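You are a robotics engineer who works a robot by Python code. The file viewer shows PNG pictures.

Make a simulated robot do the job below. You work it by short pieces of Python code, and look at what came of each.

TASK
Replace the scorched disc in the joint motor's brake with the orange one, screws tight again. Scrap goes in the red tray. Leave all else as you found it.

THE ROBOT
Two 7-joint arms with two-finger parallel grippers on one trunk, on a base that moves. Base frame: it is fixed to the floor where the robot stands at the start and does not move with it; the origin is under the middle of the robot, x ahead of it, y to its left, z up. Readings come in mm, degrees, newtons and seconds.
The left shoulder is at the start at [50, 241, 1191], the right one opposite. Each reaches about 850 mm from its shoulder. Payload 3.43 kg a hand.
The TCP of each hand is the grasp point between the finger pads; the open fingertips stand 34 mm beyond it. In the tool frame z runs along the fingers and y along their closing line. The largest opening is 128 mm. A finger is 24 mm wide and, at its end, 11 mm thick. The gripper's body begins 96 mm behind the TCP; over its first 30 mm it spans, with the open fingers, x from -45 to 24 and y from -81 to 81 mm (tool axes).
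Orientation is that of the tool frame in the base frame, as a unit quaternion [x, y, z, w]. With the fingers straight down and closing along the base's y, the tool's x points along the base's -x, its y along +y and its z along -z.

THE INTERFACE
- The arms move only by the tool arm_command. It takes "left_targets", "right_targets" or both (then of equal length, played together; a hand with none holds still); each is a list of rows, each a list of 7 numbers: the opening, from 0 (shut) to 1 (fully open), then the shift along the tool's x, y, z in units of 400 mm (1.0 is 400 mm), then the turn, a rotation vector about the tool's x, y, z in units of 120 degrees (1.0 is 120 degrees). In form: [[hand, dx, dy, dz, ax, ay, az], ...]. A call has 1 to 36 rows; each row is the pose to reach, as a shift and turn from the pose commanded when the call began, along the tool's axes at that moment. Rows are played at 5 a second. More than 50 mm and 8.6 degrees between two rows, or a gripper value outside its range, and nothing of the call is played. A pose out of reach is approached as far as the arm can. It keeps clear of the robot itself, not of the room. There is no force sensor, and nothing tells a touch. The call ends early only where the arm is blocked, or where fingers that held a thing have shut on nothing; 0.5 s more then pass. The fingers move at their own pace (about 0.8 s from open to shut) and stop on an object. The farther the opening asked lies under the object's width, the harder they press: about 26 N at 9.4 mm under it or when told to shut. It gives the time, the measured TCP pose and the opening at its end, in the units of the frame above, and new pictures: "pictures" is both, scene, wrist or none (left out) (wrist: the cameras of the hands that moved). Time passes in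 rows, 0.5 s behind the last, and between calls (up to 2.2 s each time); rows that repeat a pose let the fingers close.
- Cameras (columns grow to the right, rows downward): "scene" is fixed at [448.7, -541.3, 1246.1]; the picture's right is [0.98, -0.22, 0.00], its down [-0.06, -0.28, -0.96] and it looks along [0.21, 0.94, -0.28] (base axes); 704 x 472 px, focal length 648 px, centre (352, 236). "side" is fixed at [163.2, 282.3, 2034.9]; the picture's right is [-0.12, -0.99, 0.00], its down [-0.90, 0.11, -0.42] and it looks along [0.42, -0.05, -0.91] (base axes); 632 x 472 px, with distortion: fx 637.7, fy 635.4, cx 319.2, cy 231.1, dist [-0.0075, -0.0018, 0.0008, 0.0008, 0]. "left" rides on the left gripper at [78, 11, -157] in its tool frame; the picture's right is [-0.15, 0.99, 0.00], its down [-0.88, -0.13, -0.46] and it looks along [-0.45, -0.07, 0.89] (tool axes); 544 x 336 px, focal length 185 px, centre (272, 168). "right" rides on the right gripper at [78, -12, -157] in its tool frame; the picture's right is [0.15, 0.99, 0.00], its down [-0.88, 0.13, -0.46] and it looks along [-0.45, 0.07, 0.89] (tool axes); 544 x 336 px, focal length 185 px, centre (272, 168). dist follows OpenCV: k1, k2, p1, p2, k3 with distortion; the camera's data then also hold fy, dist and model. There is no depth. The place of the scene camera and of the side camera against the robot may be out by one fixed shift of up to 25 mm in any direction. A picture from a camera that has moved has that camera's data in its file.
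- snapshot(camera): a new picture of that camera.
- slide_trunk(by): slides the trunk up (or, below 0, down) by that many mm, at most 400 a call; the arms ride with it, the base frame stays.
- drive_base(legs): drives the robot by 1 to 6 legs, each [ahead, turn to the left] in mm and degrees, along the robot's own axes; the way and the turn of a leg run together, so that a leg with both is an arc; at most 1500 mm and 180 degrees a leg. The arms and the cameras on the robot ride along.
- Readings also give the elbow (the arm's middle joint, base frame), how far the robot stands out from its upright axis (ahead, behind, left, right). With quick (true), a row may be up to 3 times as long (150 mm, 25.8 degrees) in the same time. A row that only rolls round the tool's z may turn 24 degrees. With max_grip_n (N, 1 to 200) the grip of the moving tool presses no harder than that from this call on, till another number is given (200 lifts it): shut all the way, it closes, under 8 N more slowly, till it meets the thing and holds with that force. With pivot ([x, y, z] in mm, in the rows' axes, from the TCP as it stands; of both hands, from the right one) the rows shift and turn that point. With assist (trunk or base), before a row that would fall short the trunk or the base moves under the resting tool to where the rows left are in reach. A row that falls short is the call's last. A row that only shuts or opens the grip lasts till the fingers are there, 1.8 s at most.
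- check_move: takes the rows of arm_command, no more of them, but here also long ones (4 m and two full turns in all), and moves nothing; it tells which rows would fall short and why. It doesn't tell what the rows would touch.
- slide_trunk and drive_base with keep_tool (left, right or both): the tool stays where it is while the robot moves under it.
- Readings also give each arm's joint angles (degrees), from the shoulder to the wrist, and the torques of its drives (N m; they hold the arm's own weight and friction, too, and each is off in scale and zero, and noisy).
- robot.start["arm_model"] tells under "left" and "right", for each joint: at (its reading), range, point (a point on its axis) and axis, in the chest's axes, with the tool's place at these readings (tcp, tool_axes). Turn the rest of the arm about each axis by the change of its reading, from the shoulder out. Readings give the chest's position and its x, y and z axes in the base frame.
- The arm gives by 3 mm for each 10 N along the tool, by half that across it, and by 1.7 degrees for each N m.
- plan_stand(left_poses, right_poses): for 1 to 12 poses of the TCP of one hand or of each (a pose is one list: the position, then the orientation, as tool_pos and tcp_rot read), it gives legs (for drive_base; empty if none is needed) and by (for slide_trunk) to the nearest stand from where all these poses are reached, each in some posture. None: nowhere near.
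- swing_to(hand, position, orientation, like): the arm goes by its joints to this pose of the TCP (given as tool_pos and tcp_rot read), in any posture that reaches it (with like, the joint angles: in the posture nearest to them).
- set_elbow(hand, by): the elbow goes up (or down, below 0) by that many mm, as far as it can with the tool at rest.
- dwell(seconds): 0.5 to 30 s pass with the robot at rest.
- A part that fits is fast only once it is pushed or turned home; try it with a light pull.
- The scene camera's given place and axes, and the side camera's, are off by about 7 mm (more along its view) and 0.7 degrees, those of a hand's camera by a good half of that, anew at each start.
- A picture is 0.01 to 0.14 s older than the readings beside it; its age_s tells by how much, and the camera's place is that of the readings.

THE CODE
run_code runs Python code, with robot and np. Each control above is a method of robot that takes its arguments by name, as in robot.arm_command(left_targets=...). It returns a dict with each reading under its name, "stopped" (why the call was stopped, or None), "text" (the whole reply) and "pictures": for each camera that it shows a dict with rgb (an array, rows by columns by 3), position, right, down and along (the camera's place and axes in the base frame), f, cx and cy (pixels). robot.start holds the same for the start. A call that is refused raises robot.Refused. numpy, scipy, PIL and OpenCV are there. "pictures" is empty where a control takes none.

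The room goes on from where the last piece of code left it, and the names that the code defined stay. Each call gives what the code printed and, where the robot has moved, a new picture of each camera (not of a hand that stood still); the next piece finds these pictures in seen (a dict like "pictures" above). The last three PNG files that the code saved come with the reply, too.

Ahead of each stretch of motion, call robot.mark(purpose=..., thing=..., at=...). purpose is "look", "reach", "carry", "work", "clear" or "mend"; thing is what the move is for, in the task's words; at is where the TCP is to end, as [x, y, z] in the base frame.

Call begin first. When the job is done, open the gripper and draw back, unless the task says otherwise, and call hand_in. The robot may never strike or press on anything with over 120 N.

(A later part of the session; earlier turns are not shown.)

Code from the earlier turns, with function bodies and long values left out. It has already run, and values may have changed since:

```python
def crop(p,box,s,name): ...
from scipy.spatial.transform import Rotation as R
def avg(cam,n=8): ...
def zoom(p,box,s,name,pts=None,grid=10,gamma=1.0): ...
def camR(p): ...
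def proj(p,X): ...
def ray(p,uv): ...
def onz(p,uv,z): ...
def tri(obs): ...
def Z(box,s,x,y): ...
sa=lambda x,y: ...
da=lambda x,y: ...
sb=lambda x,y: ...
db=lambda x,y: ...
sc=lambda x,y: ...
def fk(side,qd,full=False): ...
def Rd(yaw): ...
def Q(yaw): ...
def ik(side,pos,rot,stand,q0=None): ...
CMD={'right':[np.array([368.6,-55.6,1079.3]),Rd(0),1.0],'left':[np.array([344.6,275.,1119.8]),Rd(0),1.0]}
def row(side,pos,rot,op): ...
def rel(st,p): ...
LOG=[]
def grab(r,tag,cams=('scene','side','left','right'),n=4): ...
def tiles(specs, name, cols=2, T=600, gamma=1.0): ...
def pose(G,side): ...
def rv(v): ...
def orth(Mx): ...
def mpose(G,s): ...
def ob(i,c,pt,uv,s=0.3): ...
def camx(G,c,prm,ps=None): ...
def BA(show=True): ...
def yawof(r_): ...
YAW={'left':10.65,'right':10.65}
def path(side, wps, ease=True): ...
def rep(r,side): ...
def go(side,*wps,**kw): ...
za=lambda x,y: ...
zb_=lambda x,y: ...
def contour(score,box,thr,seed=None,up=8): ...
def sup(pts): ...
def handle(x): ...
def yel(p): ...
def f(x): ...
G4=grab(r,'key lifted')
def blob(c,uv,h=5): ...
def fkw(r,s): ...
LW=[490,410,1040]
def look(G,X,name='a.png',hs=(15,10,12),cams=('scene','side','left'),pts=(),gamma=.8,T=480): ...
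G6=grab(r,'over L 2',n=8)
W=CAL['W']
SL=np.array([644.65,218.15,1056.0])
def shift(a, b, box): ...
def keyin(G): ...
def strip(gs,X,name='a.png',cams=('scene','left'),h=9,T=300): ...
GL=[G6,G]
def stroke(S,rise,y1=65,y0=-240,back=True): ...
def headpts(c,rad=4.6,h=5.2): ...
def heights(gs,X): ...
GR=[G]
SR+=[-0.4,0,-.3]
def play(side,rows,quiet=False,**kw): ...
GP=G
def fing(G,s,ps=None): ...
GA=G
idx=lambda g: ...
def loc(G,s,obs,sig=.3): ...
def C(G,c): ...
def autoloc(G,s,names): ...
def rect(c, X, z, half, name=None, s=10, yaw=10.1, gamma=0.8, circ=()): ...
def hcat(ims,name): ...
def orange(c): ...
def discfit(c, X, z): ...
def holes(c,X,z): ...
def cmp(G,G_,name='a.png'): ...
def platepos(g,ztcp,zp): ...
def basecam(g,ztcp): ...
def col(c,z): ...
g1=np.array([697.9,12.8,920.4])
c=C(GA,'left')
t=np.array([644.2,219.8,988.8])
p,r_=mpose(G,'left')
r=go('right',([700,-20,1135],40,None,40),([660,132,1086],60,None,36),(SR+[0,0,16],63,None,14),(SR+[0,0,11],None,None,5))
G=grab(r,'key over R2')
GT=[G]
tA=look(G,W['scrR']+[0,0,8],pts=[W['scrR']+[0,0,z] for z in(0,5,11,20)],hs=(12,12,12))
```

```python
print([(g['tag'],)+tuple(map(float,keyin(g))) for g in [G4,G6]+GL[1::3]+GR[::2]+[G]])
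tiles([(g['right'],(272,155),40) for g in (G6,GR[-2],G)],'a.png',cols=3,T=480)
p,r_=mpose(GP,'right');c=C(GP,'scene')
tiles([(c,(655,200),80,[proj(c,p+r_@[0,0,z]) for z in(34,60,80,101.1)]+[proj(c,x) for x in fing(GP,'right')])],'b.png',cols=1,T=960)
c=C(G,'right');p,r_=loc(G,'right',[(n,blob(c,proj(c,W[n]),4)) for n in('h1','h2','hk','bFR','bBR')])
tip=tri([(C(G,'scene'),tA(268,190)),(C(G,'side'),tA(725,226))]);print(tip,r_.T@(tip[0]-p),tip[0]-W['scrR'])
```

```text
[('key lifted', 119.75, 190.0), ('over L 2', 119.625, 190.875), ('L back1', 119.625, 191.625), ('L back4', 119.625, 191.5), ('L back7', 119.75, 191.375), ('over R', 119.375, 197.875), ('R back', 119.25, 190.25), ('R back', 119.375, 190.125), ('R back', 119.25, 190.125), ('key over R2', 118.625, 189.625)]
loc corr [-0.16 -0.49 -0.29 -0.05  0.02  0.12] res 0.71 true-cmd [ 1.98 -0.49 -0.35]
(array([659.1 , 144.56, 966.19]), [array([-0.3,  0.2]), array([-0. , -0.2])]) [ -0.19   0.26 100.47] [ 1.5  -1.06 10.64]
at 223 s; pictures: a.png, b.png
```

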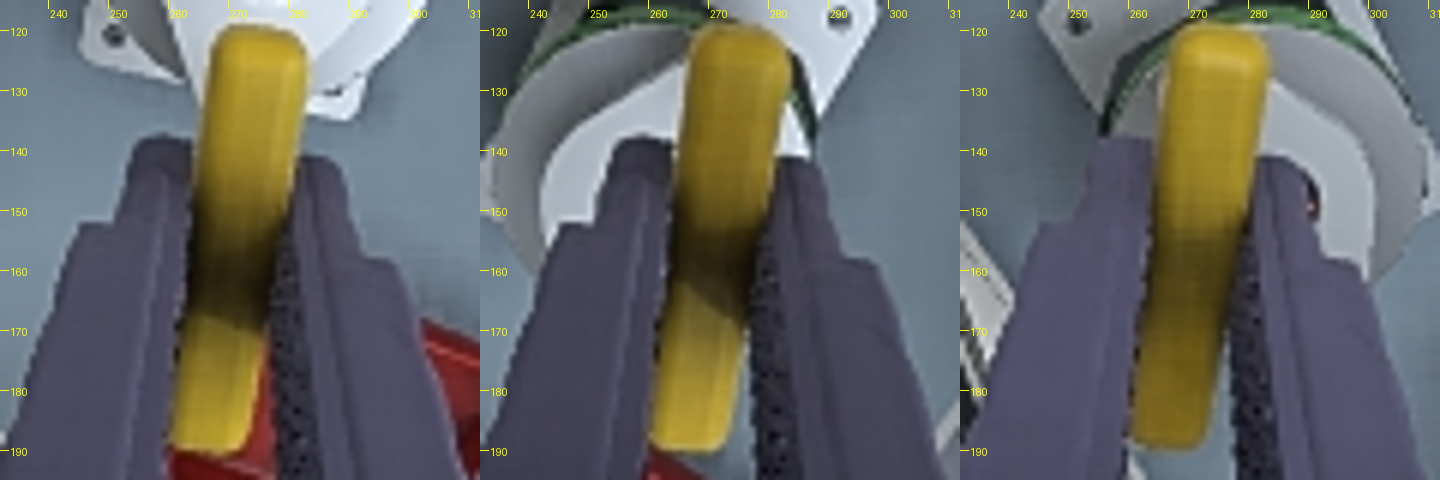

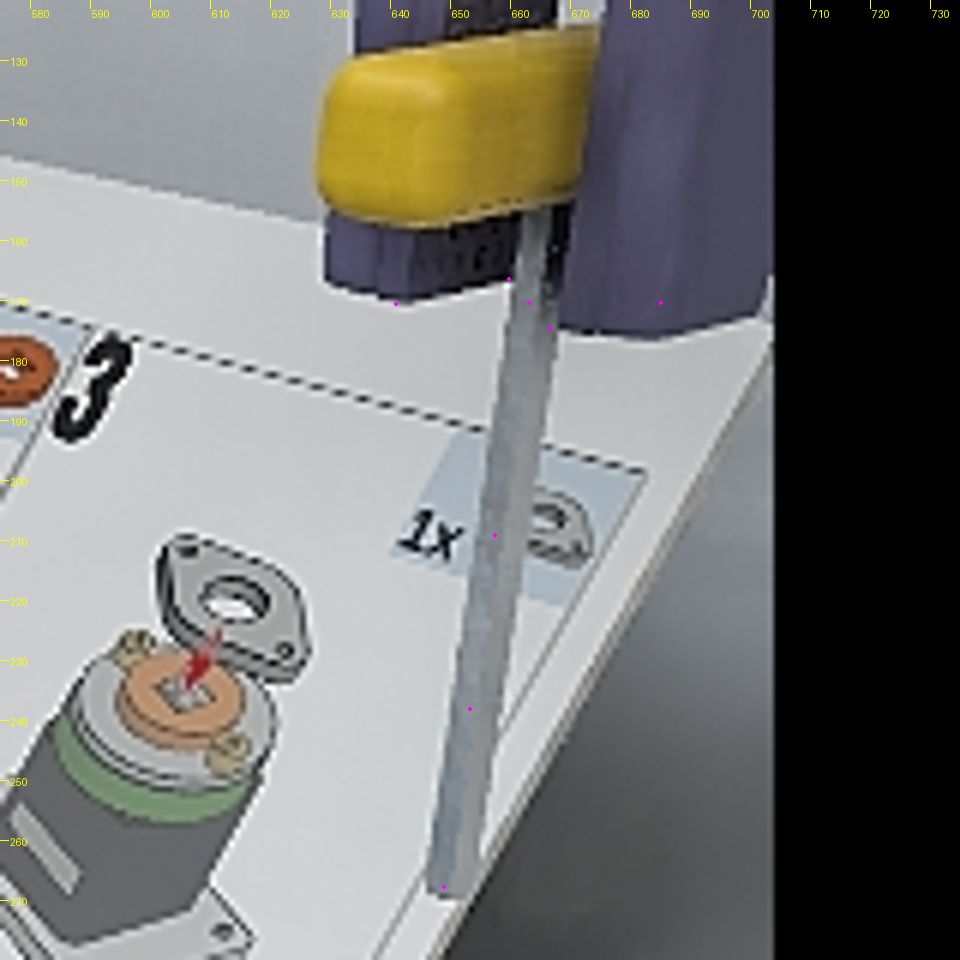

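```python
CMD['right'][0]=CMD['right'][0]+[1.6,-0.8,0]
def tstroke(S,rise,y1=-240,y0=65,back=True):
    d=S+[0,0,rise-4.0];u=S+[0,0,rise+4.8];y=YAW['right']
    w=[(S+[0,0,rise+2.5],None,None,2.6),(d,y-5,None,2.2),(d,y-20,None,5,16),(d,y1,None,5,23.8)]
    if back: w+=[(u,y1+3,None,3.3),(u,y0,None,5,23.5)]
    return go('right',*w)
robot.mark(purpose='work',thing='screw in the right screw',at=(SR+[0,0,1]).tolist())
d=SR+[0,0,1.3]
r=go('right',(SR+[0,0,8],None,None,1.8),(d,None,None,1.7),(d,3,None,5,12),(d,-240,None,5,23))
G=grab(r,'R t1 end');print(mpose(G,'right')[0]-CMD['right'][0])
r=go('right',(SR+[0,0,10],-237,None,3),(SR+[0,0,10],65,None,5,23.5))
G=grab(r,'R t1');GT.append(G);strip(GT,W['scrR'],cams=('scene','side','left'))
```

```text
right cmd [ 657.05  145.2  1057.3 ] -240.0 err [ 0.05 -0.7   0.5 ] dyaw -0.16 tilt [0.27 0.24] open 15.1 
  q [132.0, -5.6, -127.8, 78.5, -36.1, 68.4, 128.9] tq [10.22, 2.42, 2.19, -3.27, 0.22, 0.38, 0.19] chest z 1191.1
[-0.57 -0.01  0.36]
right cmd [ 657.05  145.2  1066.  ] 65.0 err [-0.65 -0.9  -0.5 ] dyaw -0.32 tilt [-0.03  0.25] open 15.1 
  q [104.8, 3.8, -89.1, 77.7, -75.9, 94.9, -159.3] tq [12.95, 1.49, 5.38, -1.63, -0.06, -0.02, 0.14] chest z 1190.5
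at 231 s; pictures: scene, side, a.png
```

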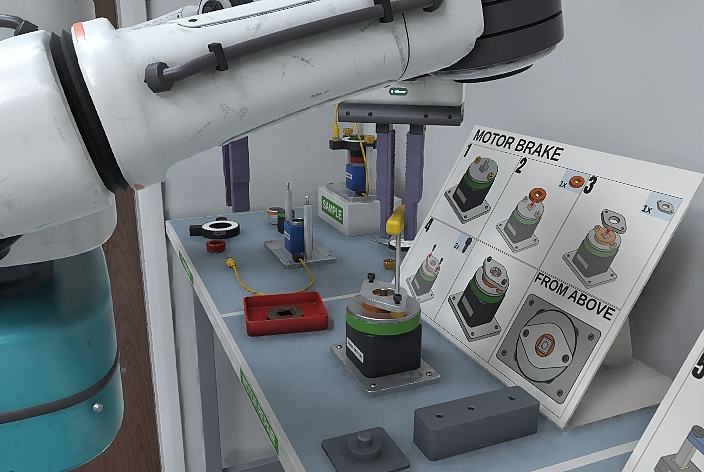

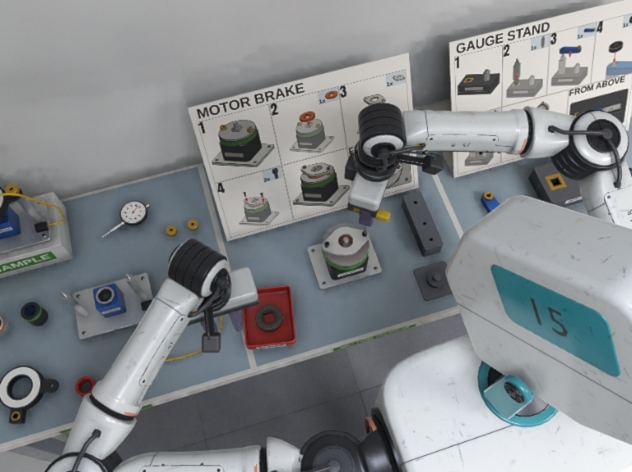

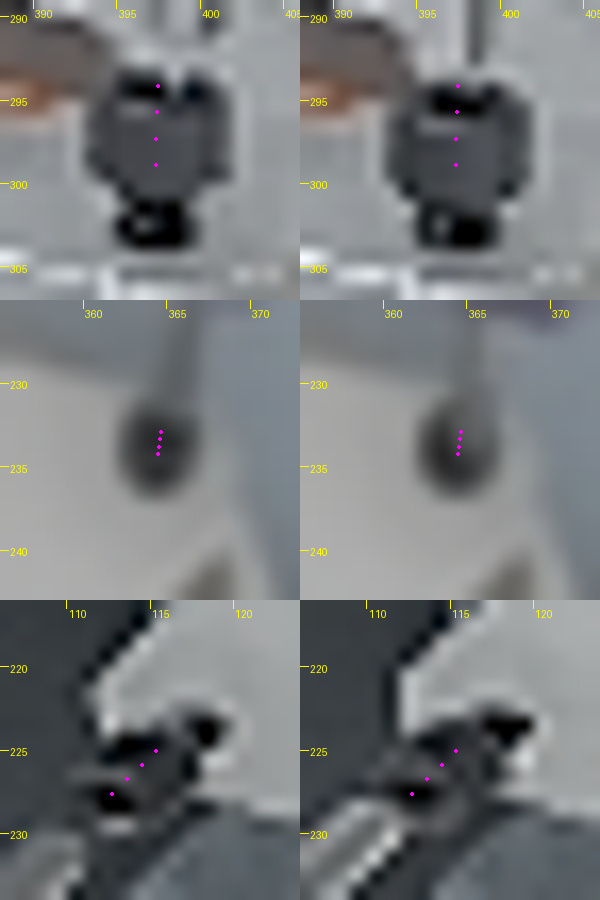

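```python
SR+=[0.4,0.2,0]
for rise in(4.3,3.5):
    r=tstroke(SR,rise);G=grab(r,'R t');GT.append(G)
    if r['stopped']:break
strip(GT,W['scrR'])
```

```text
right cmd [ 657.45  145.4  1065.1 ] 65.0 err [-1.35 -1.7  -0.2 ] dyaw -0.32 tilt [-0.1  -0.06] open 15.1 
  q [104.3, 3.6, -88.7, 77.5, -76.5, 95.3, -159.2] tq [13.55, 1.34, 6.13, -2.02, 0.05, -0.07, 0.11] chest z 1190.5
right cmd [ 657.45  145.4  1064.3 ] 65.0 err [-1.05 -1.6   0.1 ] dyaw -0.07 tilt [ 0.32 -0.07] open 15.1 
  q [104.7, 3.7, -89.2, 77.7, -76.4, 94.8, -159.4] tq [13.27, 0.39, 5.98, -2.15, -0.01, 0.08, 0.1] chest z 1190.1
at 246 s; pictures: scene, side, a.png
```

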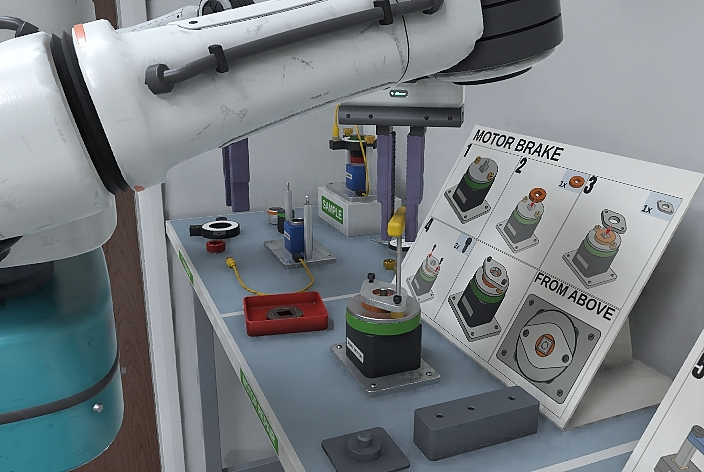

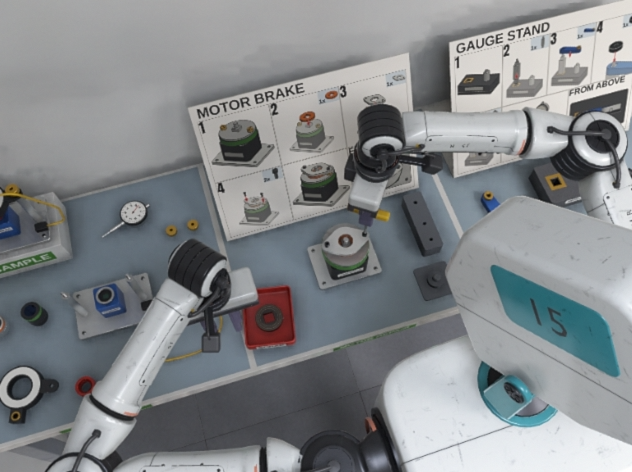

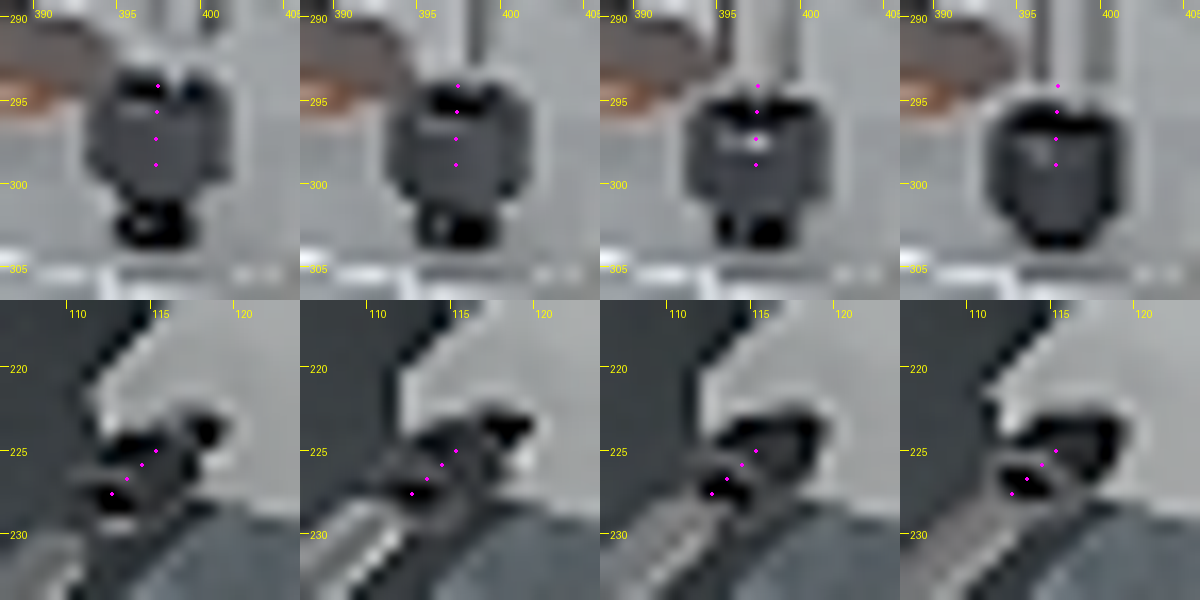

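```python
SR+=[-0.2,0.8,0]
for rise in(2.6,1.8):
    r=tstroke(SR,rise);G=grab(r,'R t');GT.append(G)
    if r['stopped']:break
strip(GT[-3:]+[GR[1]],W['scrR'],name='b.png');print(heights([GR[0]]+GT[-3:],W['scrR'])[0])
SL2=SL+[0.2,0.6,0]
robot.mark(purpose='carry',thing='hex key to the left screw',at=(SL2+[0,0,10]).tolist())
r=go('right',(SR+[-1,6,14],None,None,10),(SL2+[.7,-4,15],63,None,17),(SL2+[0,0,10],None,None,3.5))
G=grab(r,'key over L2');print(mpose(G,'right')[0]-CMD['right'][0]);GU=[G]
tA=look(G,W['scrL']+[0,0,8],pts=[W['scrL']+[0,0,z] for z in(0,5,10,20)],hs=(12,12,12))
```

```text
right cmd [ 657.25  146.2  1063.4 ] 65.0 err [ 0.25 -0.9  -0.7 ] dyaw -0.01 tilt [0.19 0.12] open 15.1 
  q [103.4, 3.6, -87.8, 77.9, -77.8, 95.7, -159.1] tq [13.94, 0.41, 5.97, -1.81, 0.04, -0.02, 0.11] chest z 1191.5
right cmd [ 657.25  146.2  1062.6 ] 65.0 err [-0.55  0.2  -1.3 ] dyaw -0.16 tilt [ 0.06 -0.1 ] open 15.1 
  q [103.3, 3.5, -87.7, 77.6, -77.8, 95.9, -159.2] tq [13.92, 1.2, 5.72, -1.73, -0.08, -0.05, 0.17] chest z 1191.4
[ 0.    2.41 11.61  0.82]
right cmd [ 644.6   218.75 1066.  ] 63.0 err [-0.2  -1.55 -2.5 ] dyaw -0.07 tilt [-0.16  0.04] open 15.1 
  q [103.8, -10.8, -87.6, 60.8, -78.0, 96.3, -159.7] tq [13.87, 1.8, 5.32, -1.31, 0.0, -0.12, 0.15] chest z 1191.4
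[-0.19 -0.42 -2.7 ]
at 262 s; pictures: scene, right, side, b.png, a.png
```

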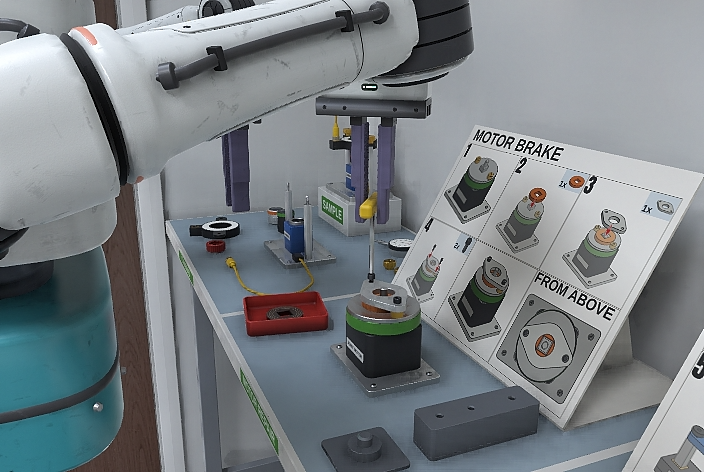

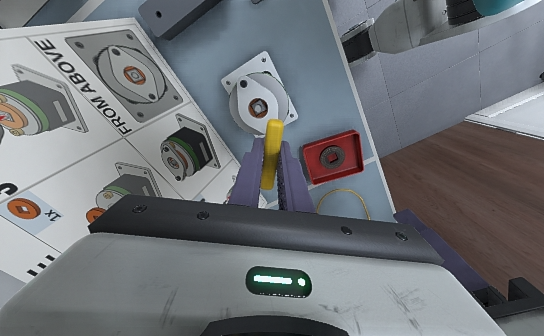

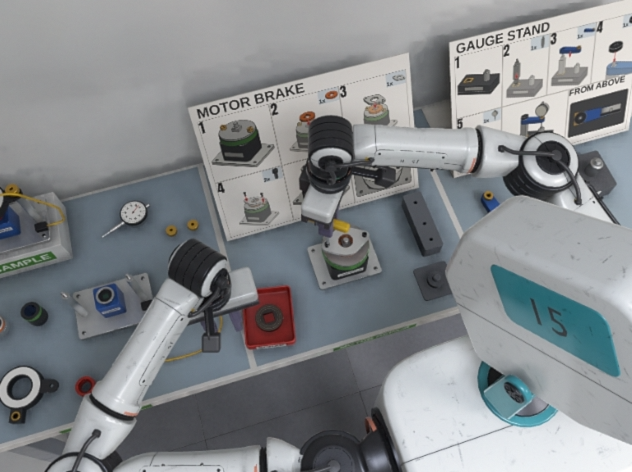

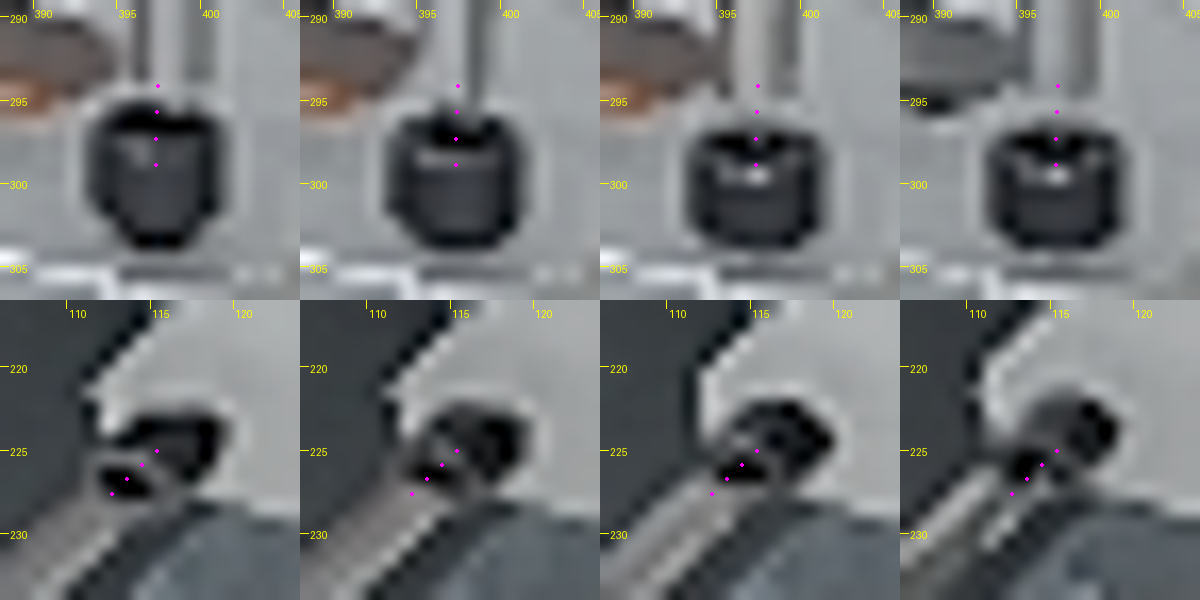

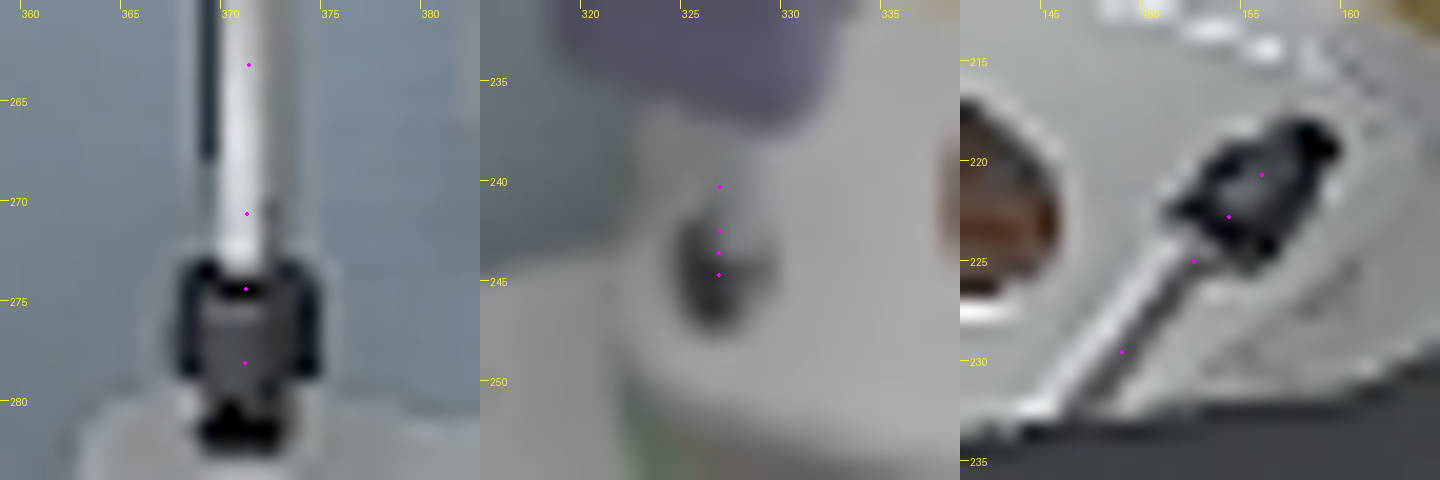

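```python
SL2+=[0.1,0.3,0]
robot.mark(purpose='work',thing='screw in the left screw',at=(SL2+[0,0,1.7]).tolist())
d=SL2+[0,0,1.7]
r=go('right',(d,None,None,1.7),(d,3,None,5,12),(d,-240,None,5,23))
r=go('right',(SL2+[0,0,10.5],-237,None,3),(SL2+[0,0,10.5],65,None,5,23.5))
G=grab(r,'L t1');GU.append(G)
SL2+=[0,0,.5]
r=tstroke(SL2,4.3);G=grab(r,'L t2');GU.append(G)
strip(GU+[GL[4]],W['scrL'])
```

```text
right cmd [ 644.7   219.05 1057.7 ] -240.0 err [-1.4  -1.15  2.8 ] dyaw -0.26 tilt [0.16 0.04] open 15.1 
  q [119.4, -13.9, -112.8, 60.6, -50.1, 81.1, 136.2] tq [9.74, 2.94, 2.2, -2.52, 0.1, -0.23, 0.18] chest z 1191.5
right cmd [ 644.7   219.05 1066.5 ] 65.0 err [-1.7  -0.65 -3.2 ] dyaw -0.42 tilt [0.26 0.03] open 15.1 
  q [103.0, -11.0, -86.4, 60.8, -79.6, 97.0, -161.0] tq [13.41, 1.59, 5.08, -1.4, 0.11, -0.05, 0.02] chest z 1191.5
right cmd [ 644.7   219.05 1065.6 ] 65.0 err [-1.3  -1.15 -2.6 ] dyaw -0.42 tilt [-0.04 -0.16] open 15.1 
  q [103.1, -11.1, -86.7, 60.5, -79.2, 97.1, -161.3] tq [13.64, 1.64, 5.37, -1.74, 0.07, -0.03, 0.09] chest z 1191.5
at 278 s; pictures: scene, side, a.png
```

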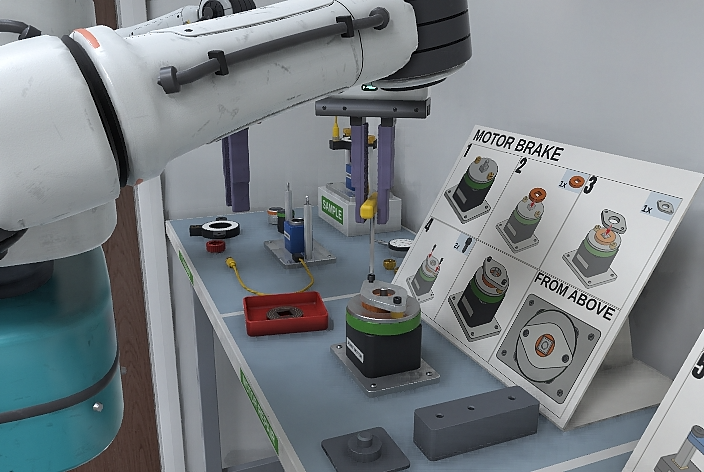

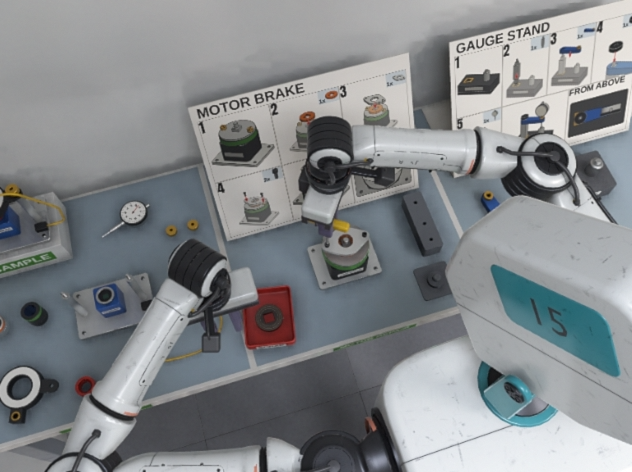

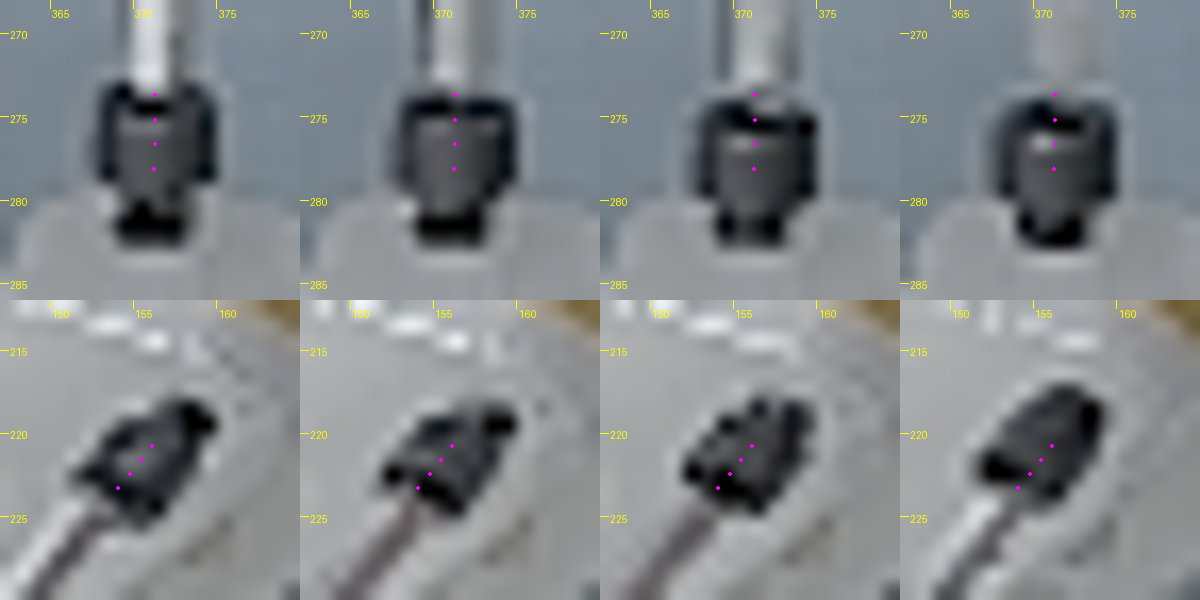

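```python
SL2-=[0,0,.5]
r=tstroke(SL2,3.4,back=False);G=grab(r,'L t3 end');Ge=G
print('vs GL1 (tip 3.2 above old top)',shift(GL[1]['scene'],G['scene'],(350,200,398,232)),mpose(G,'right')[0],mpose(GL[1],'right')[0])
u=SL2+[0,0,10]
r=go('right',(u,-237,None,3.6),(u,65,None,5,23.5));G=grab(r,'L t3');GU.append(G)
strip(GU[-2:]+[Ge,GL[3]],W['scrL'])
```

```text
right cmd [ 644.7   219.05 1055.4 ] -240.0 err [ 0.5  -1.05  5.1 ] dyaw -0.25 tilt [ 0.81 -0.2 ] open 15.1 
  q [117.9, -13.3, -110.1, 61.2, -53.9, 82.2, 138.0] tq [8.97, 1.01, 1.97, -1.85, 0.62, -0.12, 0.18] chest z 1192.7
vs GL1 (tip 3.2 above old top) [-0.4 -0.6] [ 644.91  218.4  1060.61] [ 644.73  219.53 1059.52]
right cmd [ 644.7   219.05 1066.  ] 65.0 err [-1.5  -0.95 -1.9 ] dyaw -0.32 tilt [0. 0.] open 15.1 
  q [102.4, -11.1, -85.6, 60.7, -80.3, 97.6, -161.2] tq [13.37, 1.66, 5.78, -1.21, -0.02, -0.1, 0.11] chest z 1191.0
at 285 s; pictures: scene, side, a.png
```

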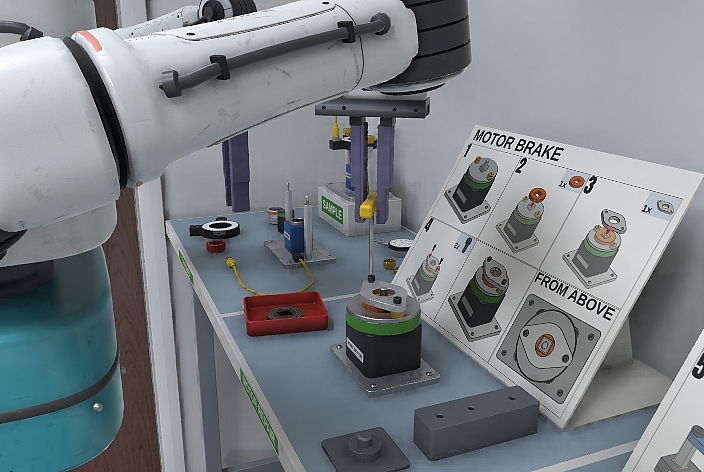

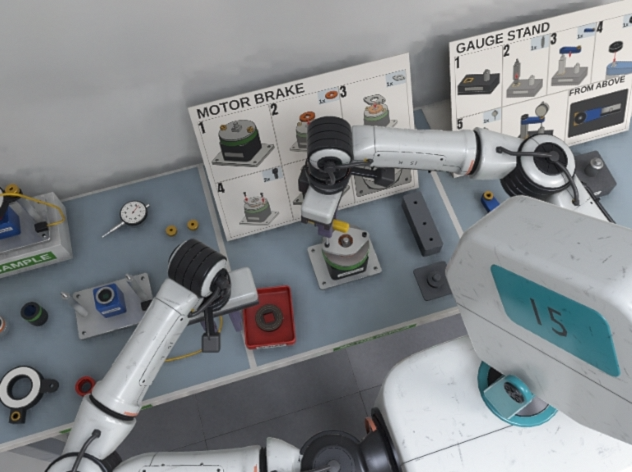

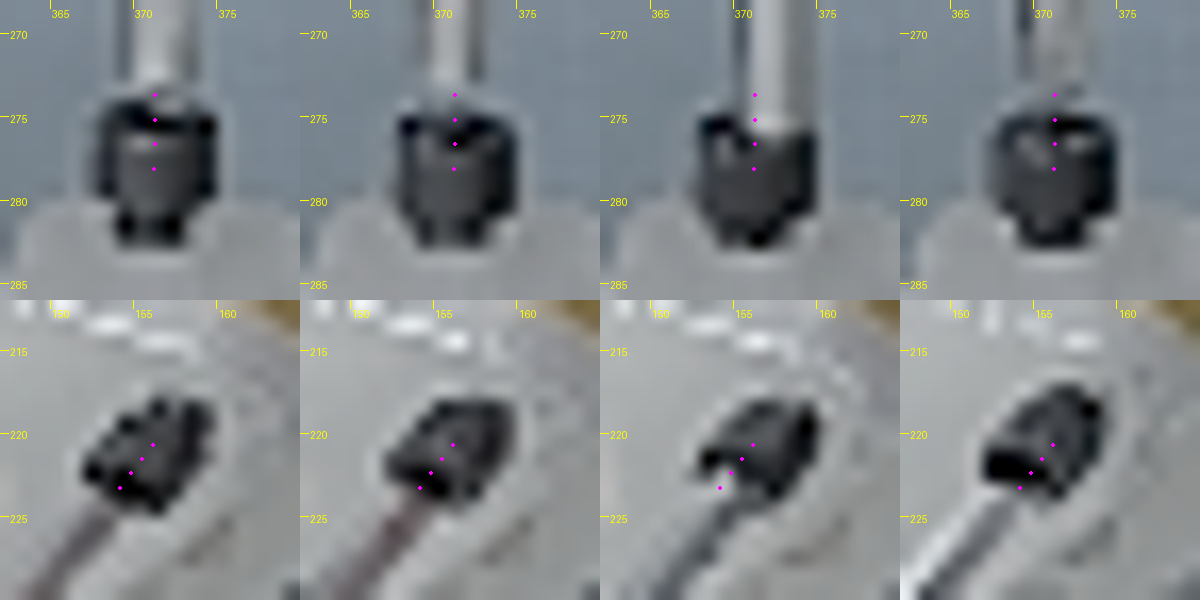

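```python
z0=SL2+[0,0,2.4]
r=go('right',(z0+[0,0,3.2],65,None,2.3),(z0+[0,0,0.2],-10,None,5,7.5),(z0+[0,0,-3.2],-26,None,1.8))
G=grab(r,'L find');print(mpose(G,'right')[0]-CMD['right'][0],'tip z',mpose(G,'right')[0][2]-101.1-955.6)
tA=look(G,W['scrL']+[0,0,8],pts=[W['scrL']+[0,0,z] for z in(0,5,10,20)],hs=(12,12,12))
```

```text
right cmd [ 644.7   219.05 1055.2 ] -26.0 err [ 0.4  -0.65 -0.7 ] dyaw -0.24 tilt [ 0.09 -0.14] open 15.1 
  q [104.8, -11.0, -91.0, 61.0, -75.5, 93.7, -70.8] tq [11.88, 1.44, 4.64, -0.91, 0.42, -0.21, 0.17] chest z 1192.5
[0.05 0.26 0.06] tip z -1.4360093967982266
at 288 s; pictures: scene, right, side, a.png
```

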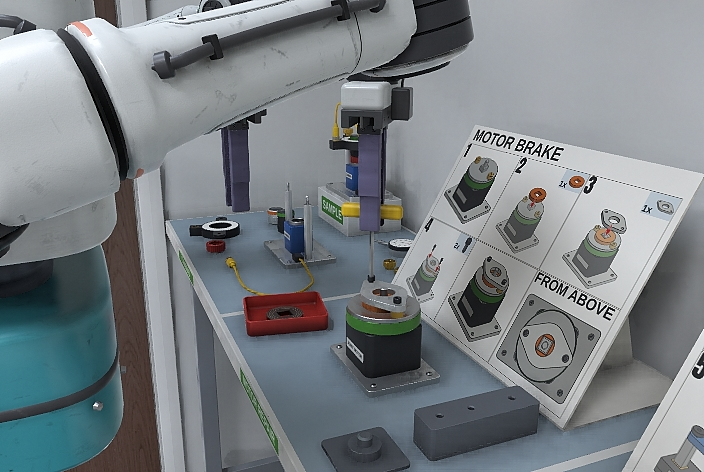

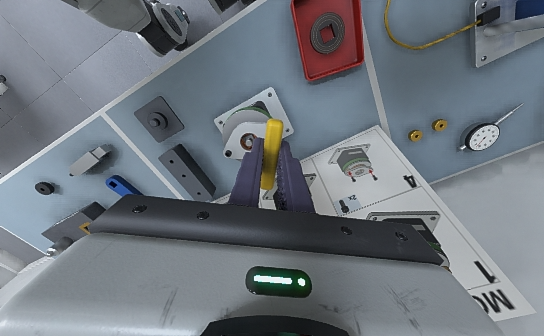

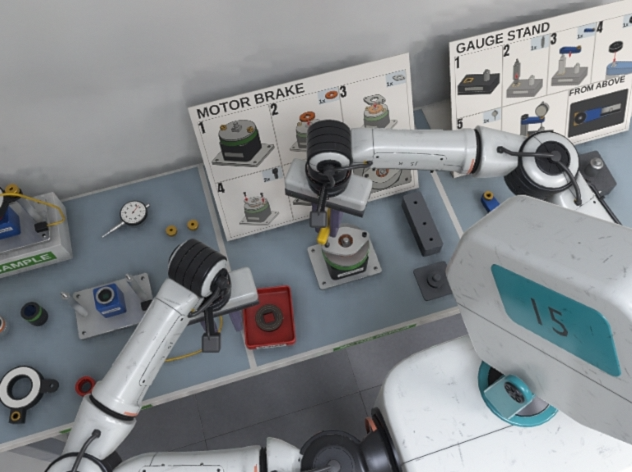

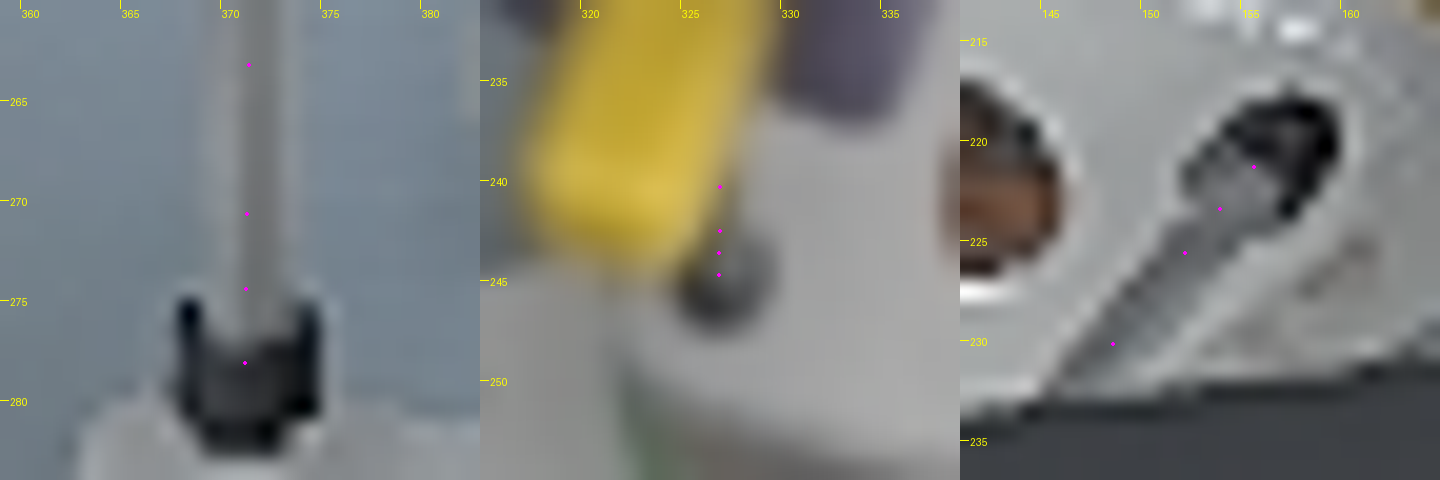

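```python
def tipz(G): return round(float(mpose(G,'right')[0][2]-101.1-955.6),1)
d=CMD['right'][0].copy();u=SL2+[0,0,8]
r=go('right',(d,-240,None,5,23.8));print(tipz(grab(r,'e',cams=('right',),n=1)))
r=go('right',(u,-237,None,3.3),(u,65,None,5,23.5));G=grab(r,'L t4');GU.append(G)
r=tstroke(SL2,1.8,back=False);print(tipz(grab(r,'e',cams=('right',),n=1)))
u=SL2+[0,0,7]
r=go('right',(u,-237,None,3.3),(u,65,None,5,23.5));G=grab(r,'L t5');GU.append(G)
strip(GU[-2:]+[GL[1],GL[0]],W['scrL']);print(heights([GL[0]]+GU[-3:],W['scrL'])[0])
```

```text
right cmd [ 644.7   219.05 1055.2 ] -240.0 err [-0.7   0.05  1.3 ] dyaw -0.41 tilt [ 0.14 -0.21] open 15.1 
  q [116.7, -13.1, -108.9, 61.0, -55.2, 82.9, 138.5] tq [11.45, 3.16, 3.39, -2.8, 0.26, 0.03, 0.1] chest z 1189.2
0.0
right cmd [ 644.7   219.05 1064.  ] 65.0 err [-0.3  -1.45 -0.5 ] dyaw -0.32 tilt [0. 0.] open 15.1 
  q [102.1, -11.1, -85.5, 60.6, -80.7, 97.7, -161.3] tq [13.15, 0.66, 5.49, -1.64, 0.13, 0.06, 0.09] chest z 1192.6
right cmd [ 644.7   219.05 1053.8 ] -240.0 err [ 0.   -0.05  2.5 ] dyaw -0.26 tilt [ 0.2  -0.12] open 15.1 
  q [115.4, -12.7, -107.3, 61.0, -57.3, 83.7, 139.1] tq [11.48, 2.61, 2.74, -2.98, -0.03, 0.06, 0.15] chest z 1192.1
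-1.0
right cmd [ 644.7   219.05 1063.  ] 65.0 err [-0.7  -0.45 -1.4 ] dyaw -0.07 tilt [ 0.06 -0.1 ] open 15.1 
  q [101.7, -11.2, -85.2, 60.6, -81.2, 97.8, -161.3] tq [13.51, 0.67, 5.24, -1.5, 0.11, 0.09, 0.09] chest z 1190.9
[0.   2.61 2.05 6.33]
at 302 s; pictures: scene, right, side, a.png
```

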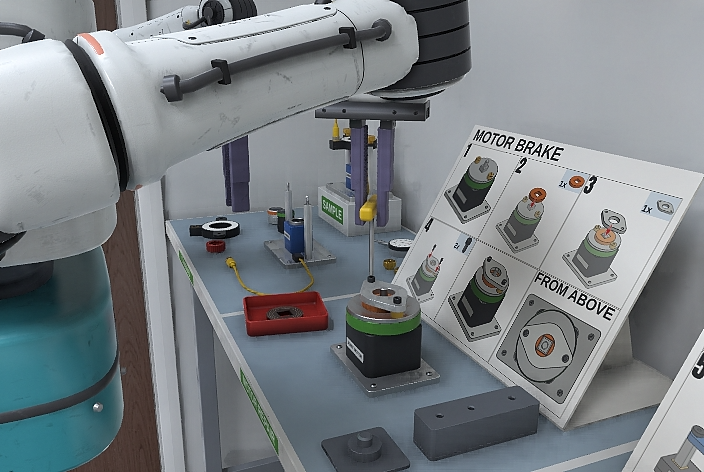

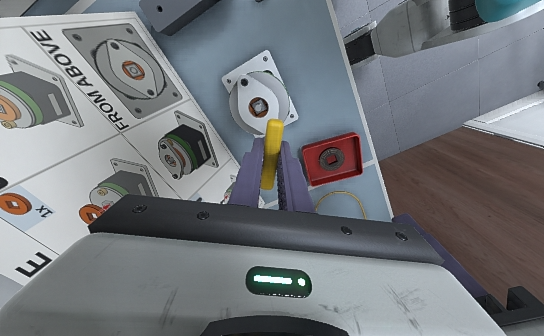

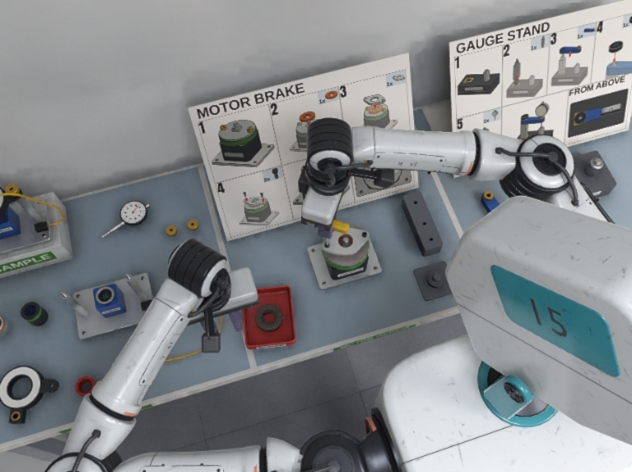

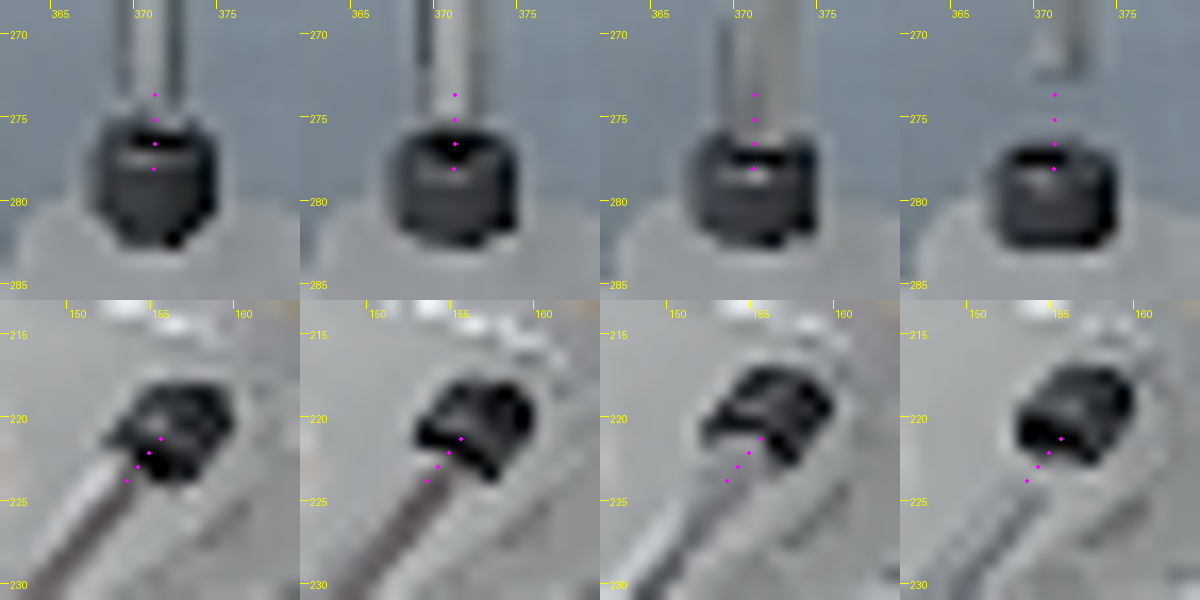

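```python
r=tstroke(SL2,0.9,y1=-180,back=False);print(tipz(grab(r,'e',cams=('right',),n=1)))
u=SL2+[0,0,6];d=SL2+[0,0,-3.8]
r=go('right',(u,-177,None,3.3),(u,5,None,5,23.5),(SL2+[0,0,2.6],None,None,2.6),(d,0,None,2.2),(d,-15,None,5,15))
G=grab(r,'L bite');print(tipz(G))
def tighten(d,step=12,lim=.45,nmax=14):
    for i in range(nmax):
        r=go('right',(d,YAW['right']-step,None,5,step+1),quiet=True)
        yw=yawof(R.from_quat(r['right_tcp_rot']).as_matrix())
        print(round(YAW['right']),'lag %.2f'%((yw-YAW['right']+180)%360-180),'tq',r['right_joint torques'][4:],'open',r['right_opening'],'z',r['right_tool_pos'][2])
        if r['stopped'] or abs(r['right_joint torques'][6]-.13)>lim or r['right_opening']>16: break
    return r
robot.mark(purpose='work',thing='tighten the left screw',at=d.tolist())
if abs(r['right_joint torques'][6]-.13)<.2: r=tighten(d,step=14,lim=.17)
G=grab(r,'L snug');strip([GU[-1],G,LOG[7],GL[0]],W['scrL'])
```

```text
right cmd [ 644.7   219.05 1052.9 ] -180.0 err [-0.1  -0.05  2.5 ] dyaw -0.11 tilt [0.   0.23] open 15.1 
  q [111.4, -11.3, -101.1, 61.5, -64.3, 87.1, 80.9] tq [12.42, 1.58, 3.98, -2.6, -0.1, -0.05, 0.11] chest z 1190.4
-1.6
right cmd [ 644.7   219.05 1052.2 ] -15.0 err [0.6  0.85 1.9 ] dyaw 0.18 tilt [-0.04 -0.34] open 15.1 
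  q [103.0, -11.2, -88.6, 60.7, -78.3, 95.4, -81.9] tq [11.73, 1.33, 4.07, -0.68, 0.25, -0.28, 0.15] chest z 1190.5
-2.2
-29 lag -0.32 tq [0.43, -0.3, 0.16] open 15.1 z 1054.1
-43 lag -0.43 tq [0.08, -0.15, 0.17] open 15.1 z 1054.1
-57 lag -0.23 tq [0.03, -0.23, 0.17] open 15.1 z 1054.0
-71 lag -0.19 tq [0.42, -0.17, 0.19] open 15.1 z 1054.1
-85 lag -0.06 tq [0.12, -0.13, 0.13] open 15.1 z 1054.1
-99 lag -0.08 tq [0.13, -0.22, 0.08] open 15.1 z 1054.0
-113 lag -0.00 tq [-0.25, -0.23, 0.23] open 15.1 z 1054.0
-127 lag 0.23 tq [-0.15, 0.02, 0.25] open 15.1 z 1053.7
-141 lag 0.52 tq [-0.27, -0.13, 0.46] open 15.1 z 1053.7
at 314 s; pictures: scene, right, side, a.png
```

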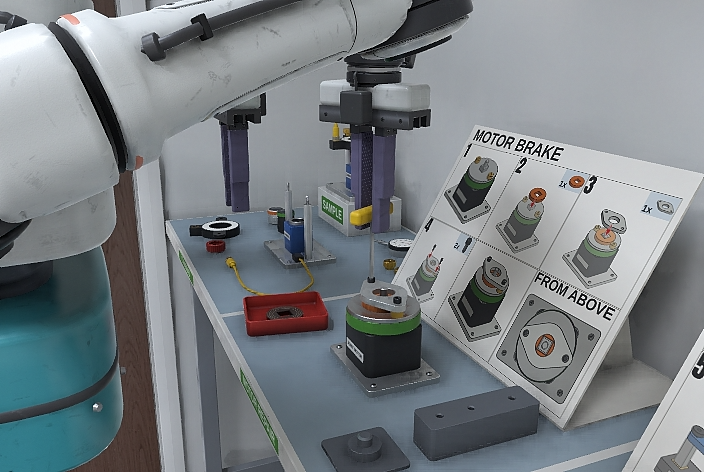

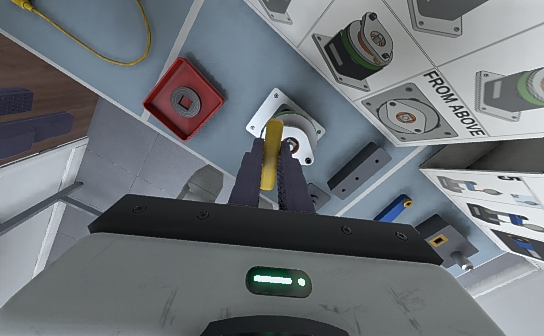

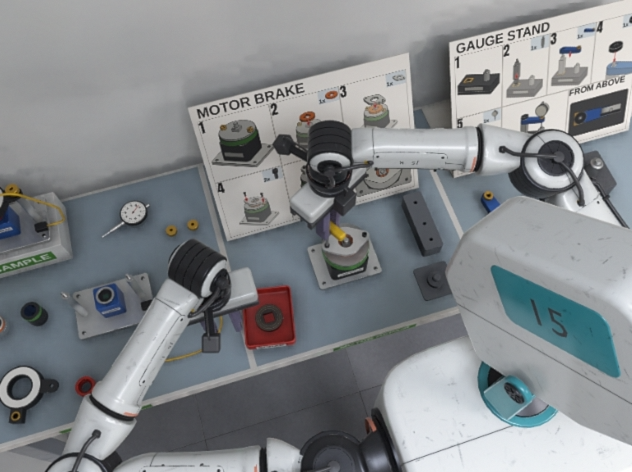

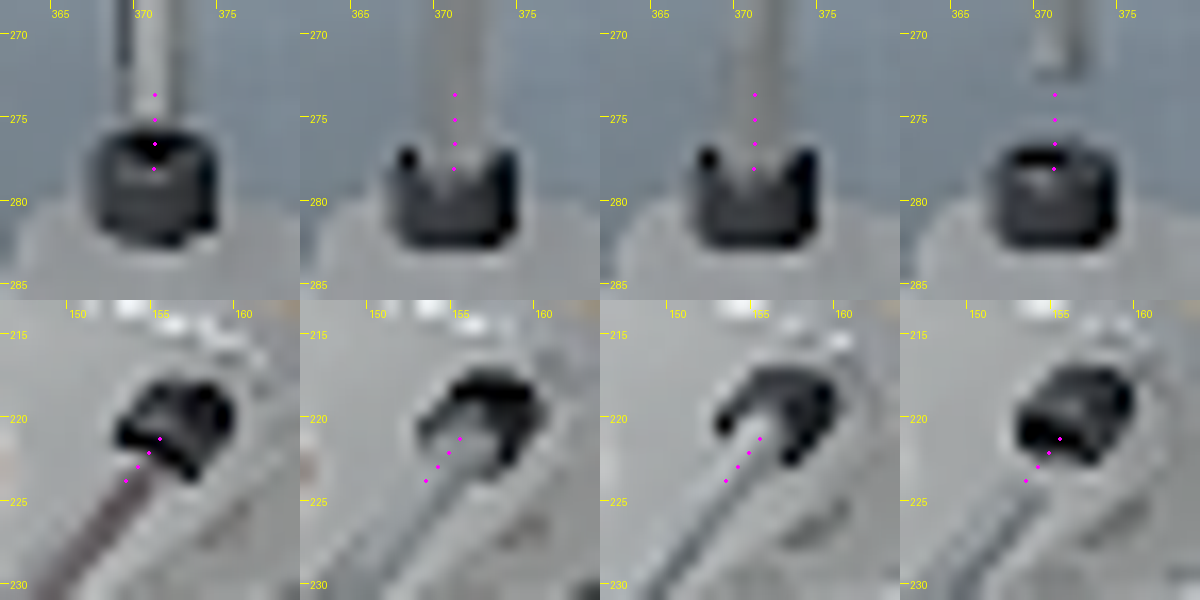

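```python
r=tighten(d,step=7,lim=.8,nmax=6)
G=grab(r,'L tight');tiles([(g['right'],(272,155),40) for g in (G6,G)],'a.png',cols=2,T=480)
```

```text
-148 lag 0.52 tq [0.23, 0.09, 0.59] open 15.2 z 1053.7
-155 lag 0.77 tq [0.18, -0.33, 0.66] open 15.2 z 1053.6
-162 lag 1.23 tq [-0.01, 0.09, 0.66] open 15.3 z 1053.6
-169 lag 1.06 tq [-0.24, -0.07, 0.78] open 15.3 z 1053.6
-176 lag 1.04 tq [0.29, -0.06, 0.66] open 15.3 z 1053.6
-183 lag 1.51 tq [0.54, 0.44, 0.97] open 15.1 z 1053.5
at 317 s; pictures: scene, right, side, a.png
```

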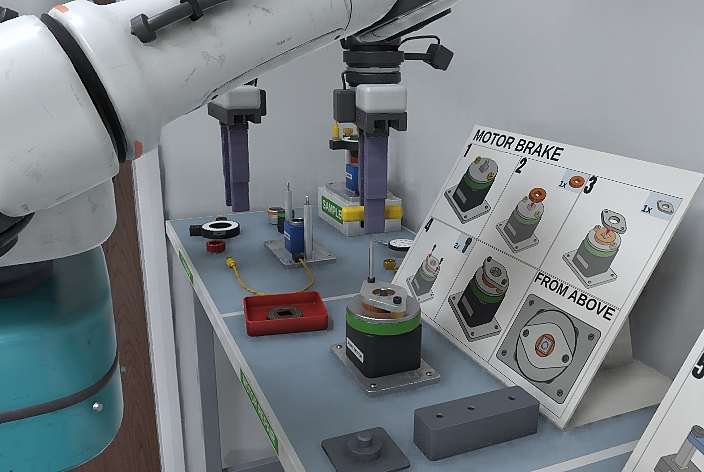

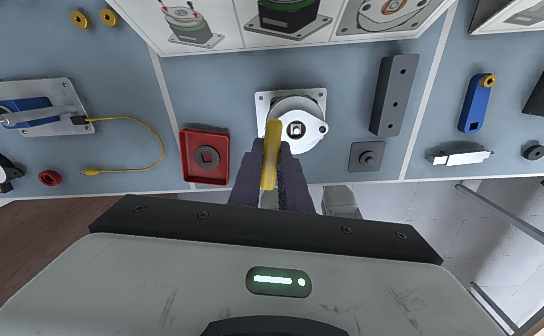

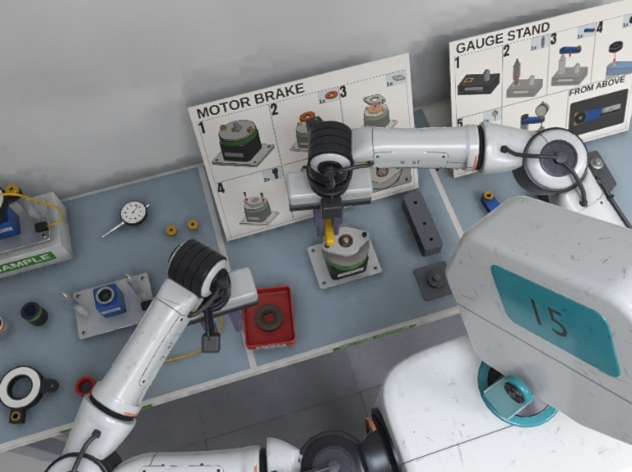

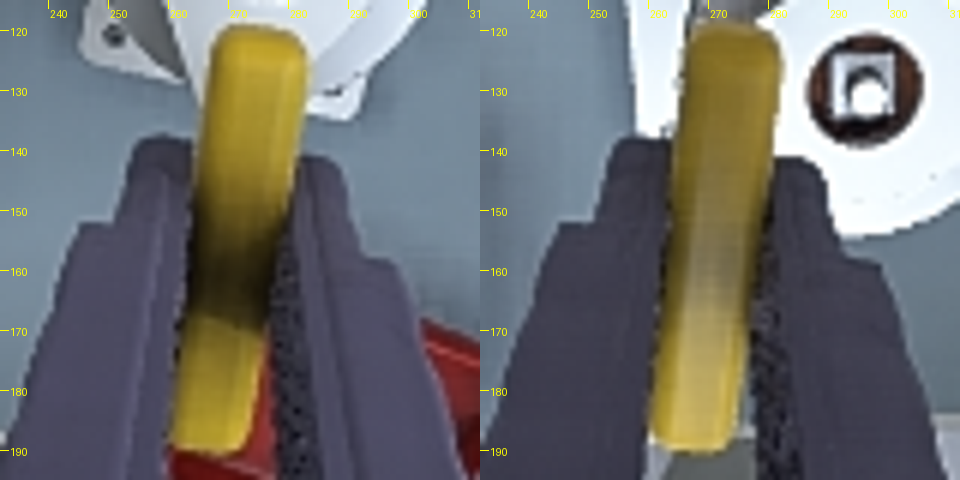

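```python
r=tighten(d,step=4,lim=1.0,nmax=2)
G=grab(r,'L tight2');tiles([(g['right'],(272,155),40) for g in (G6,LOG[-2],G)],'a.png',cols=3,T=480)
```

```text
-187 lag 1.61 tq [0.44, 0.64, 1.0] open 15.7 z 1053.5
-191 lag 1.48 tq [0.53, 0.56, 0.99] open 16.8 z 1053.4
at 318 s; pictures: scene, right, side, a.png
```

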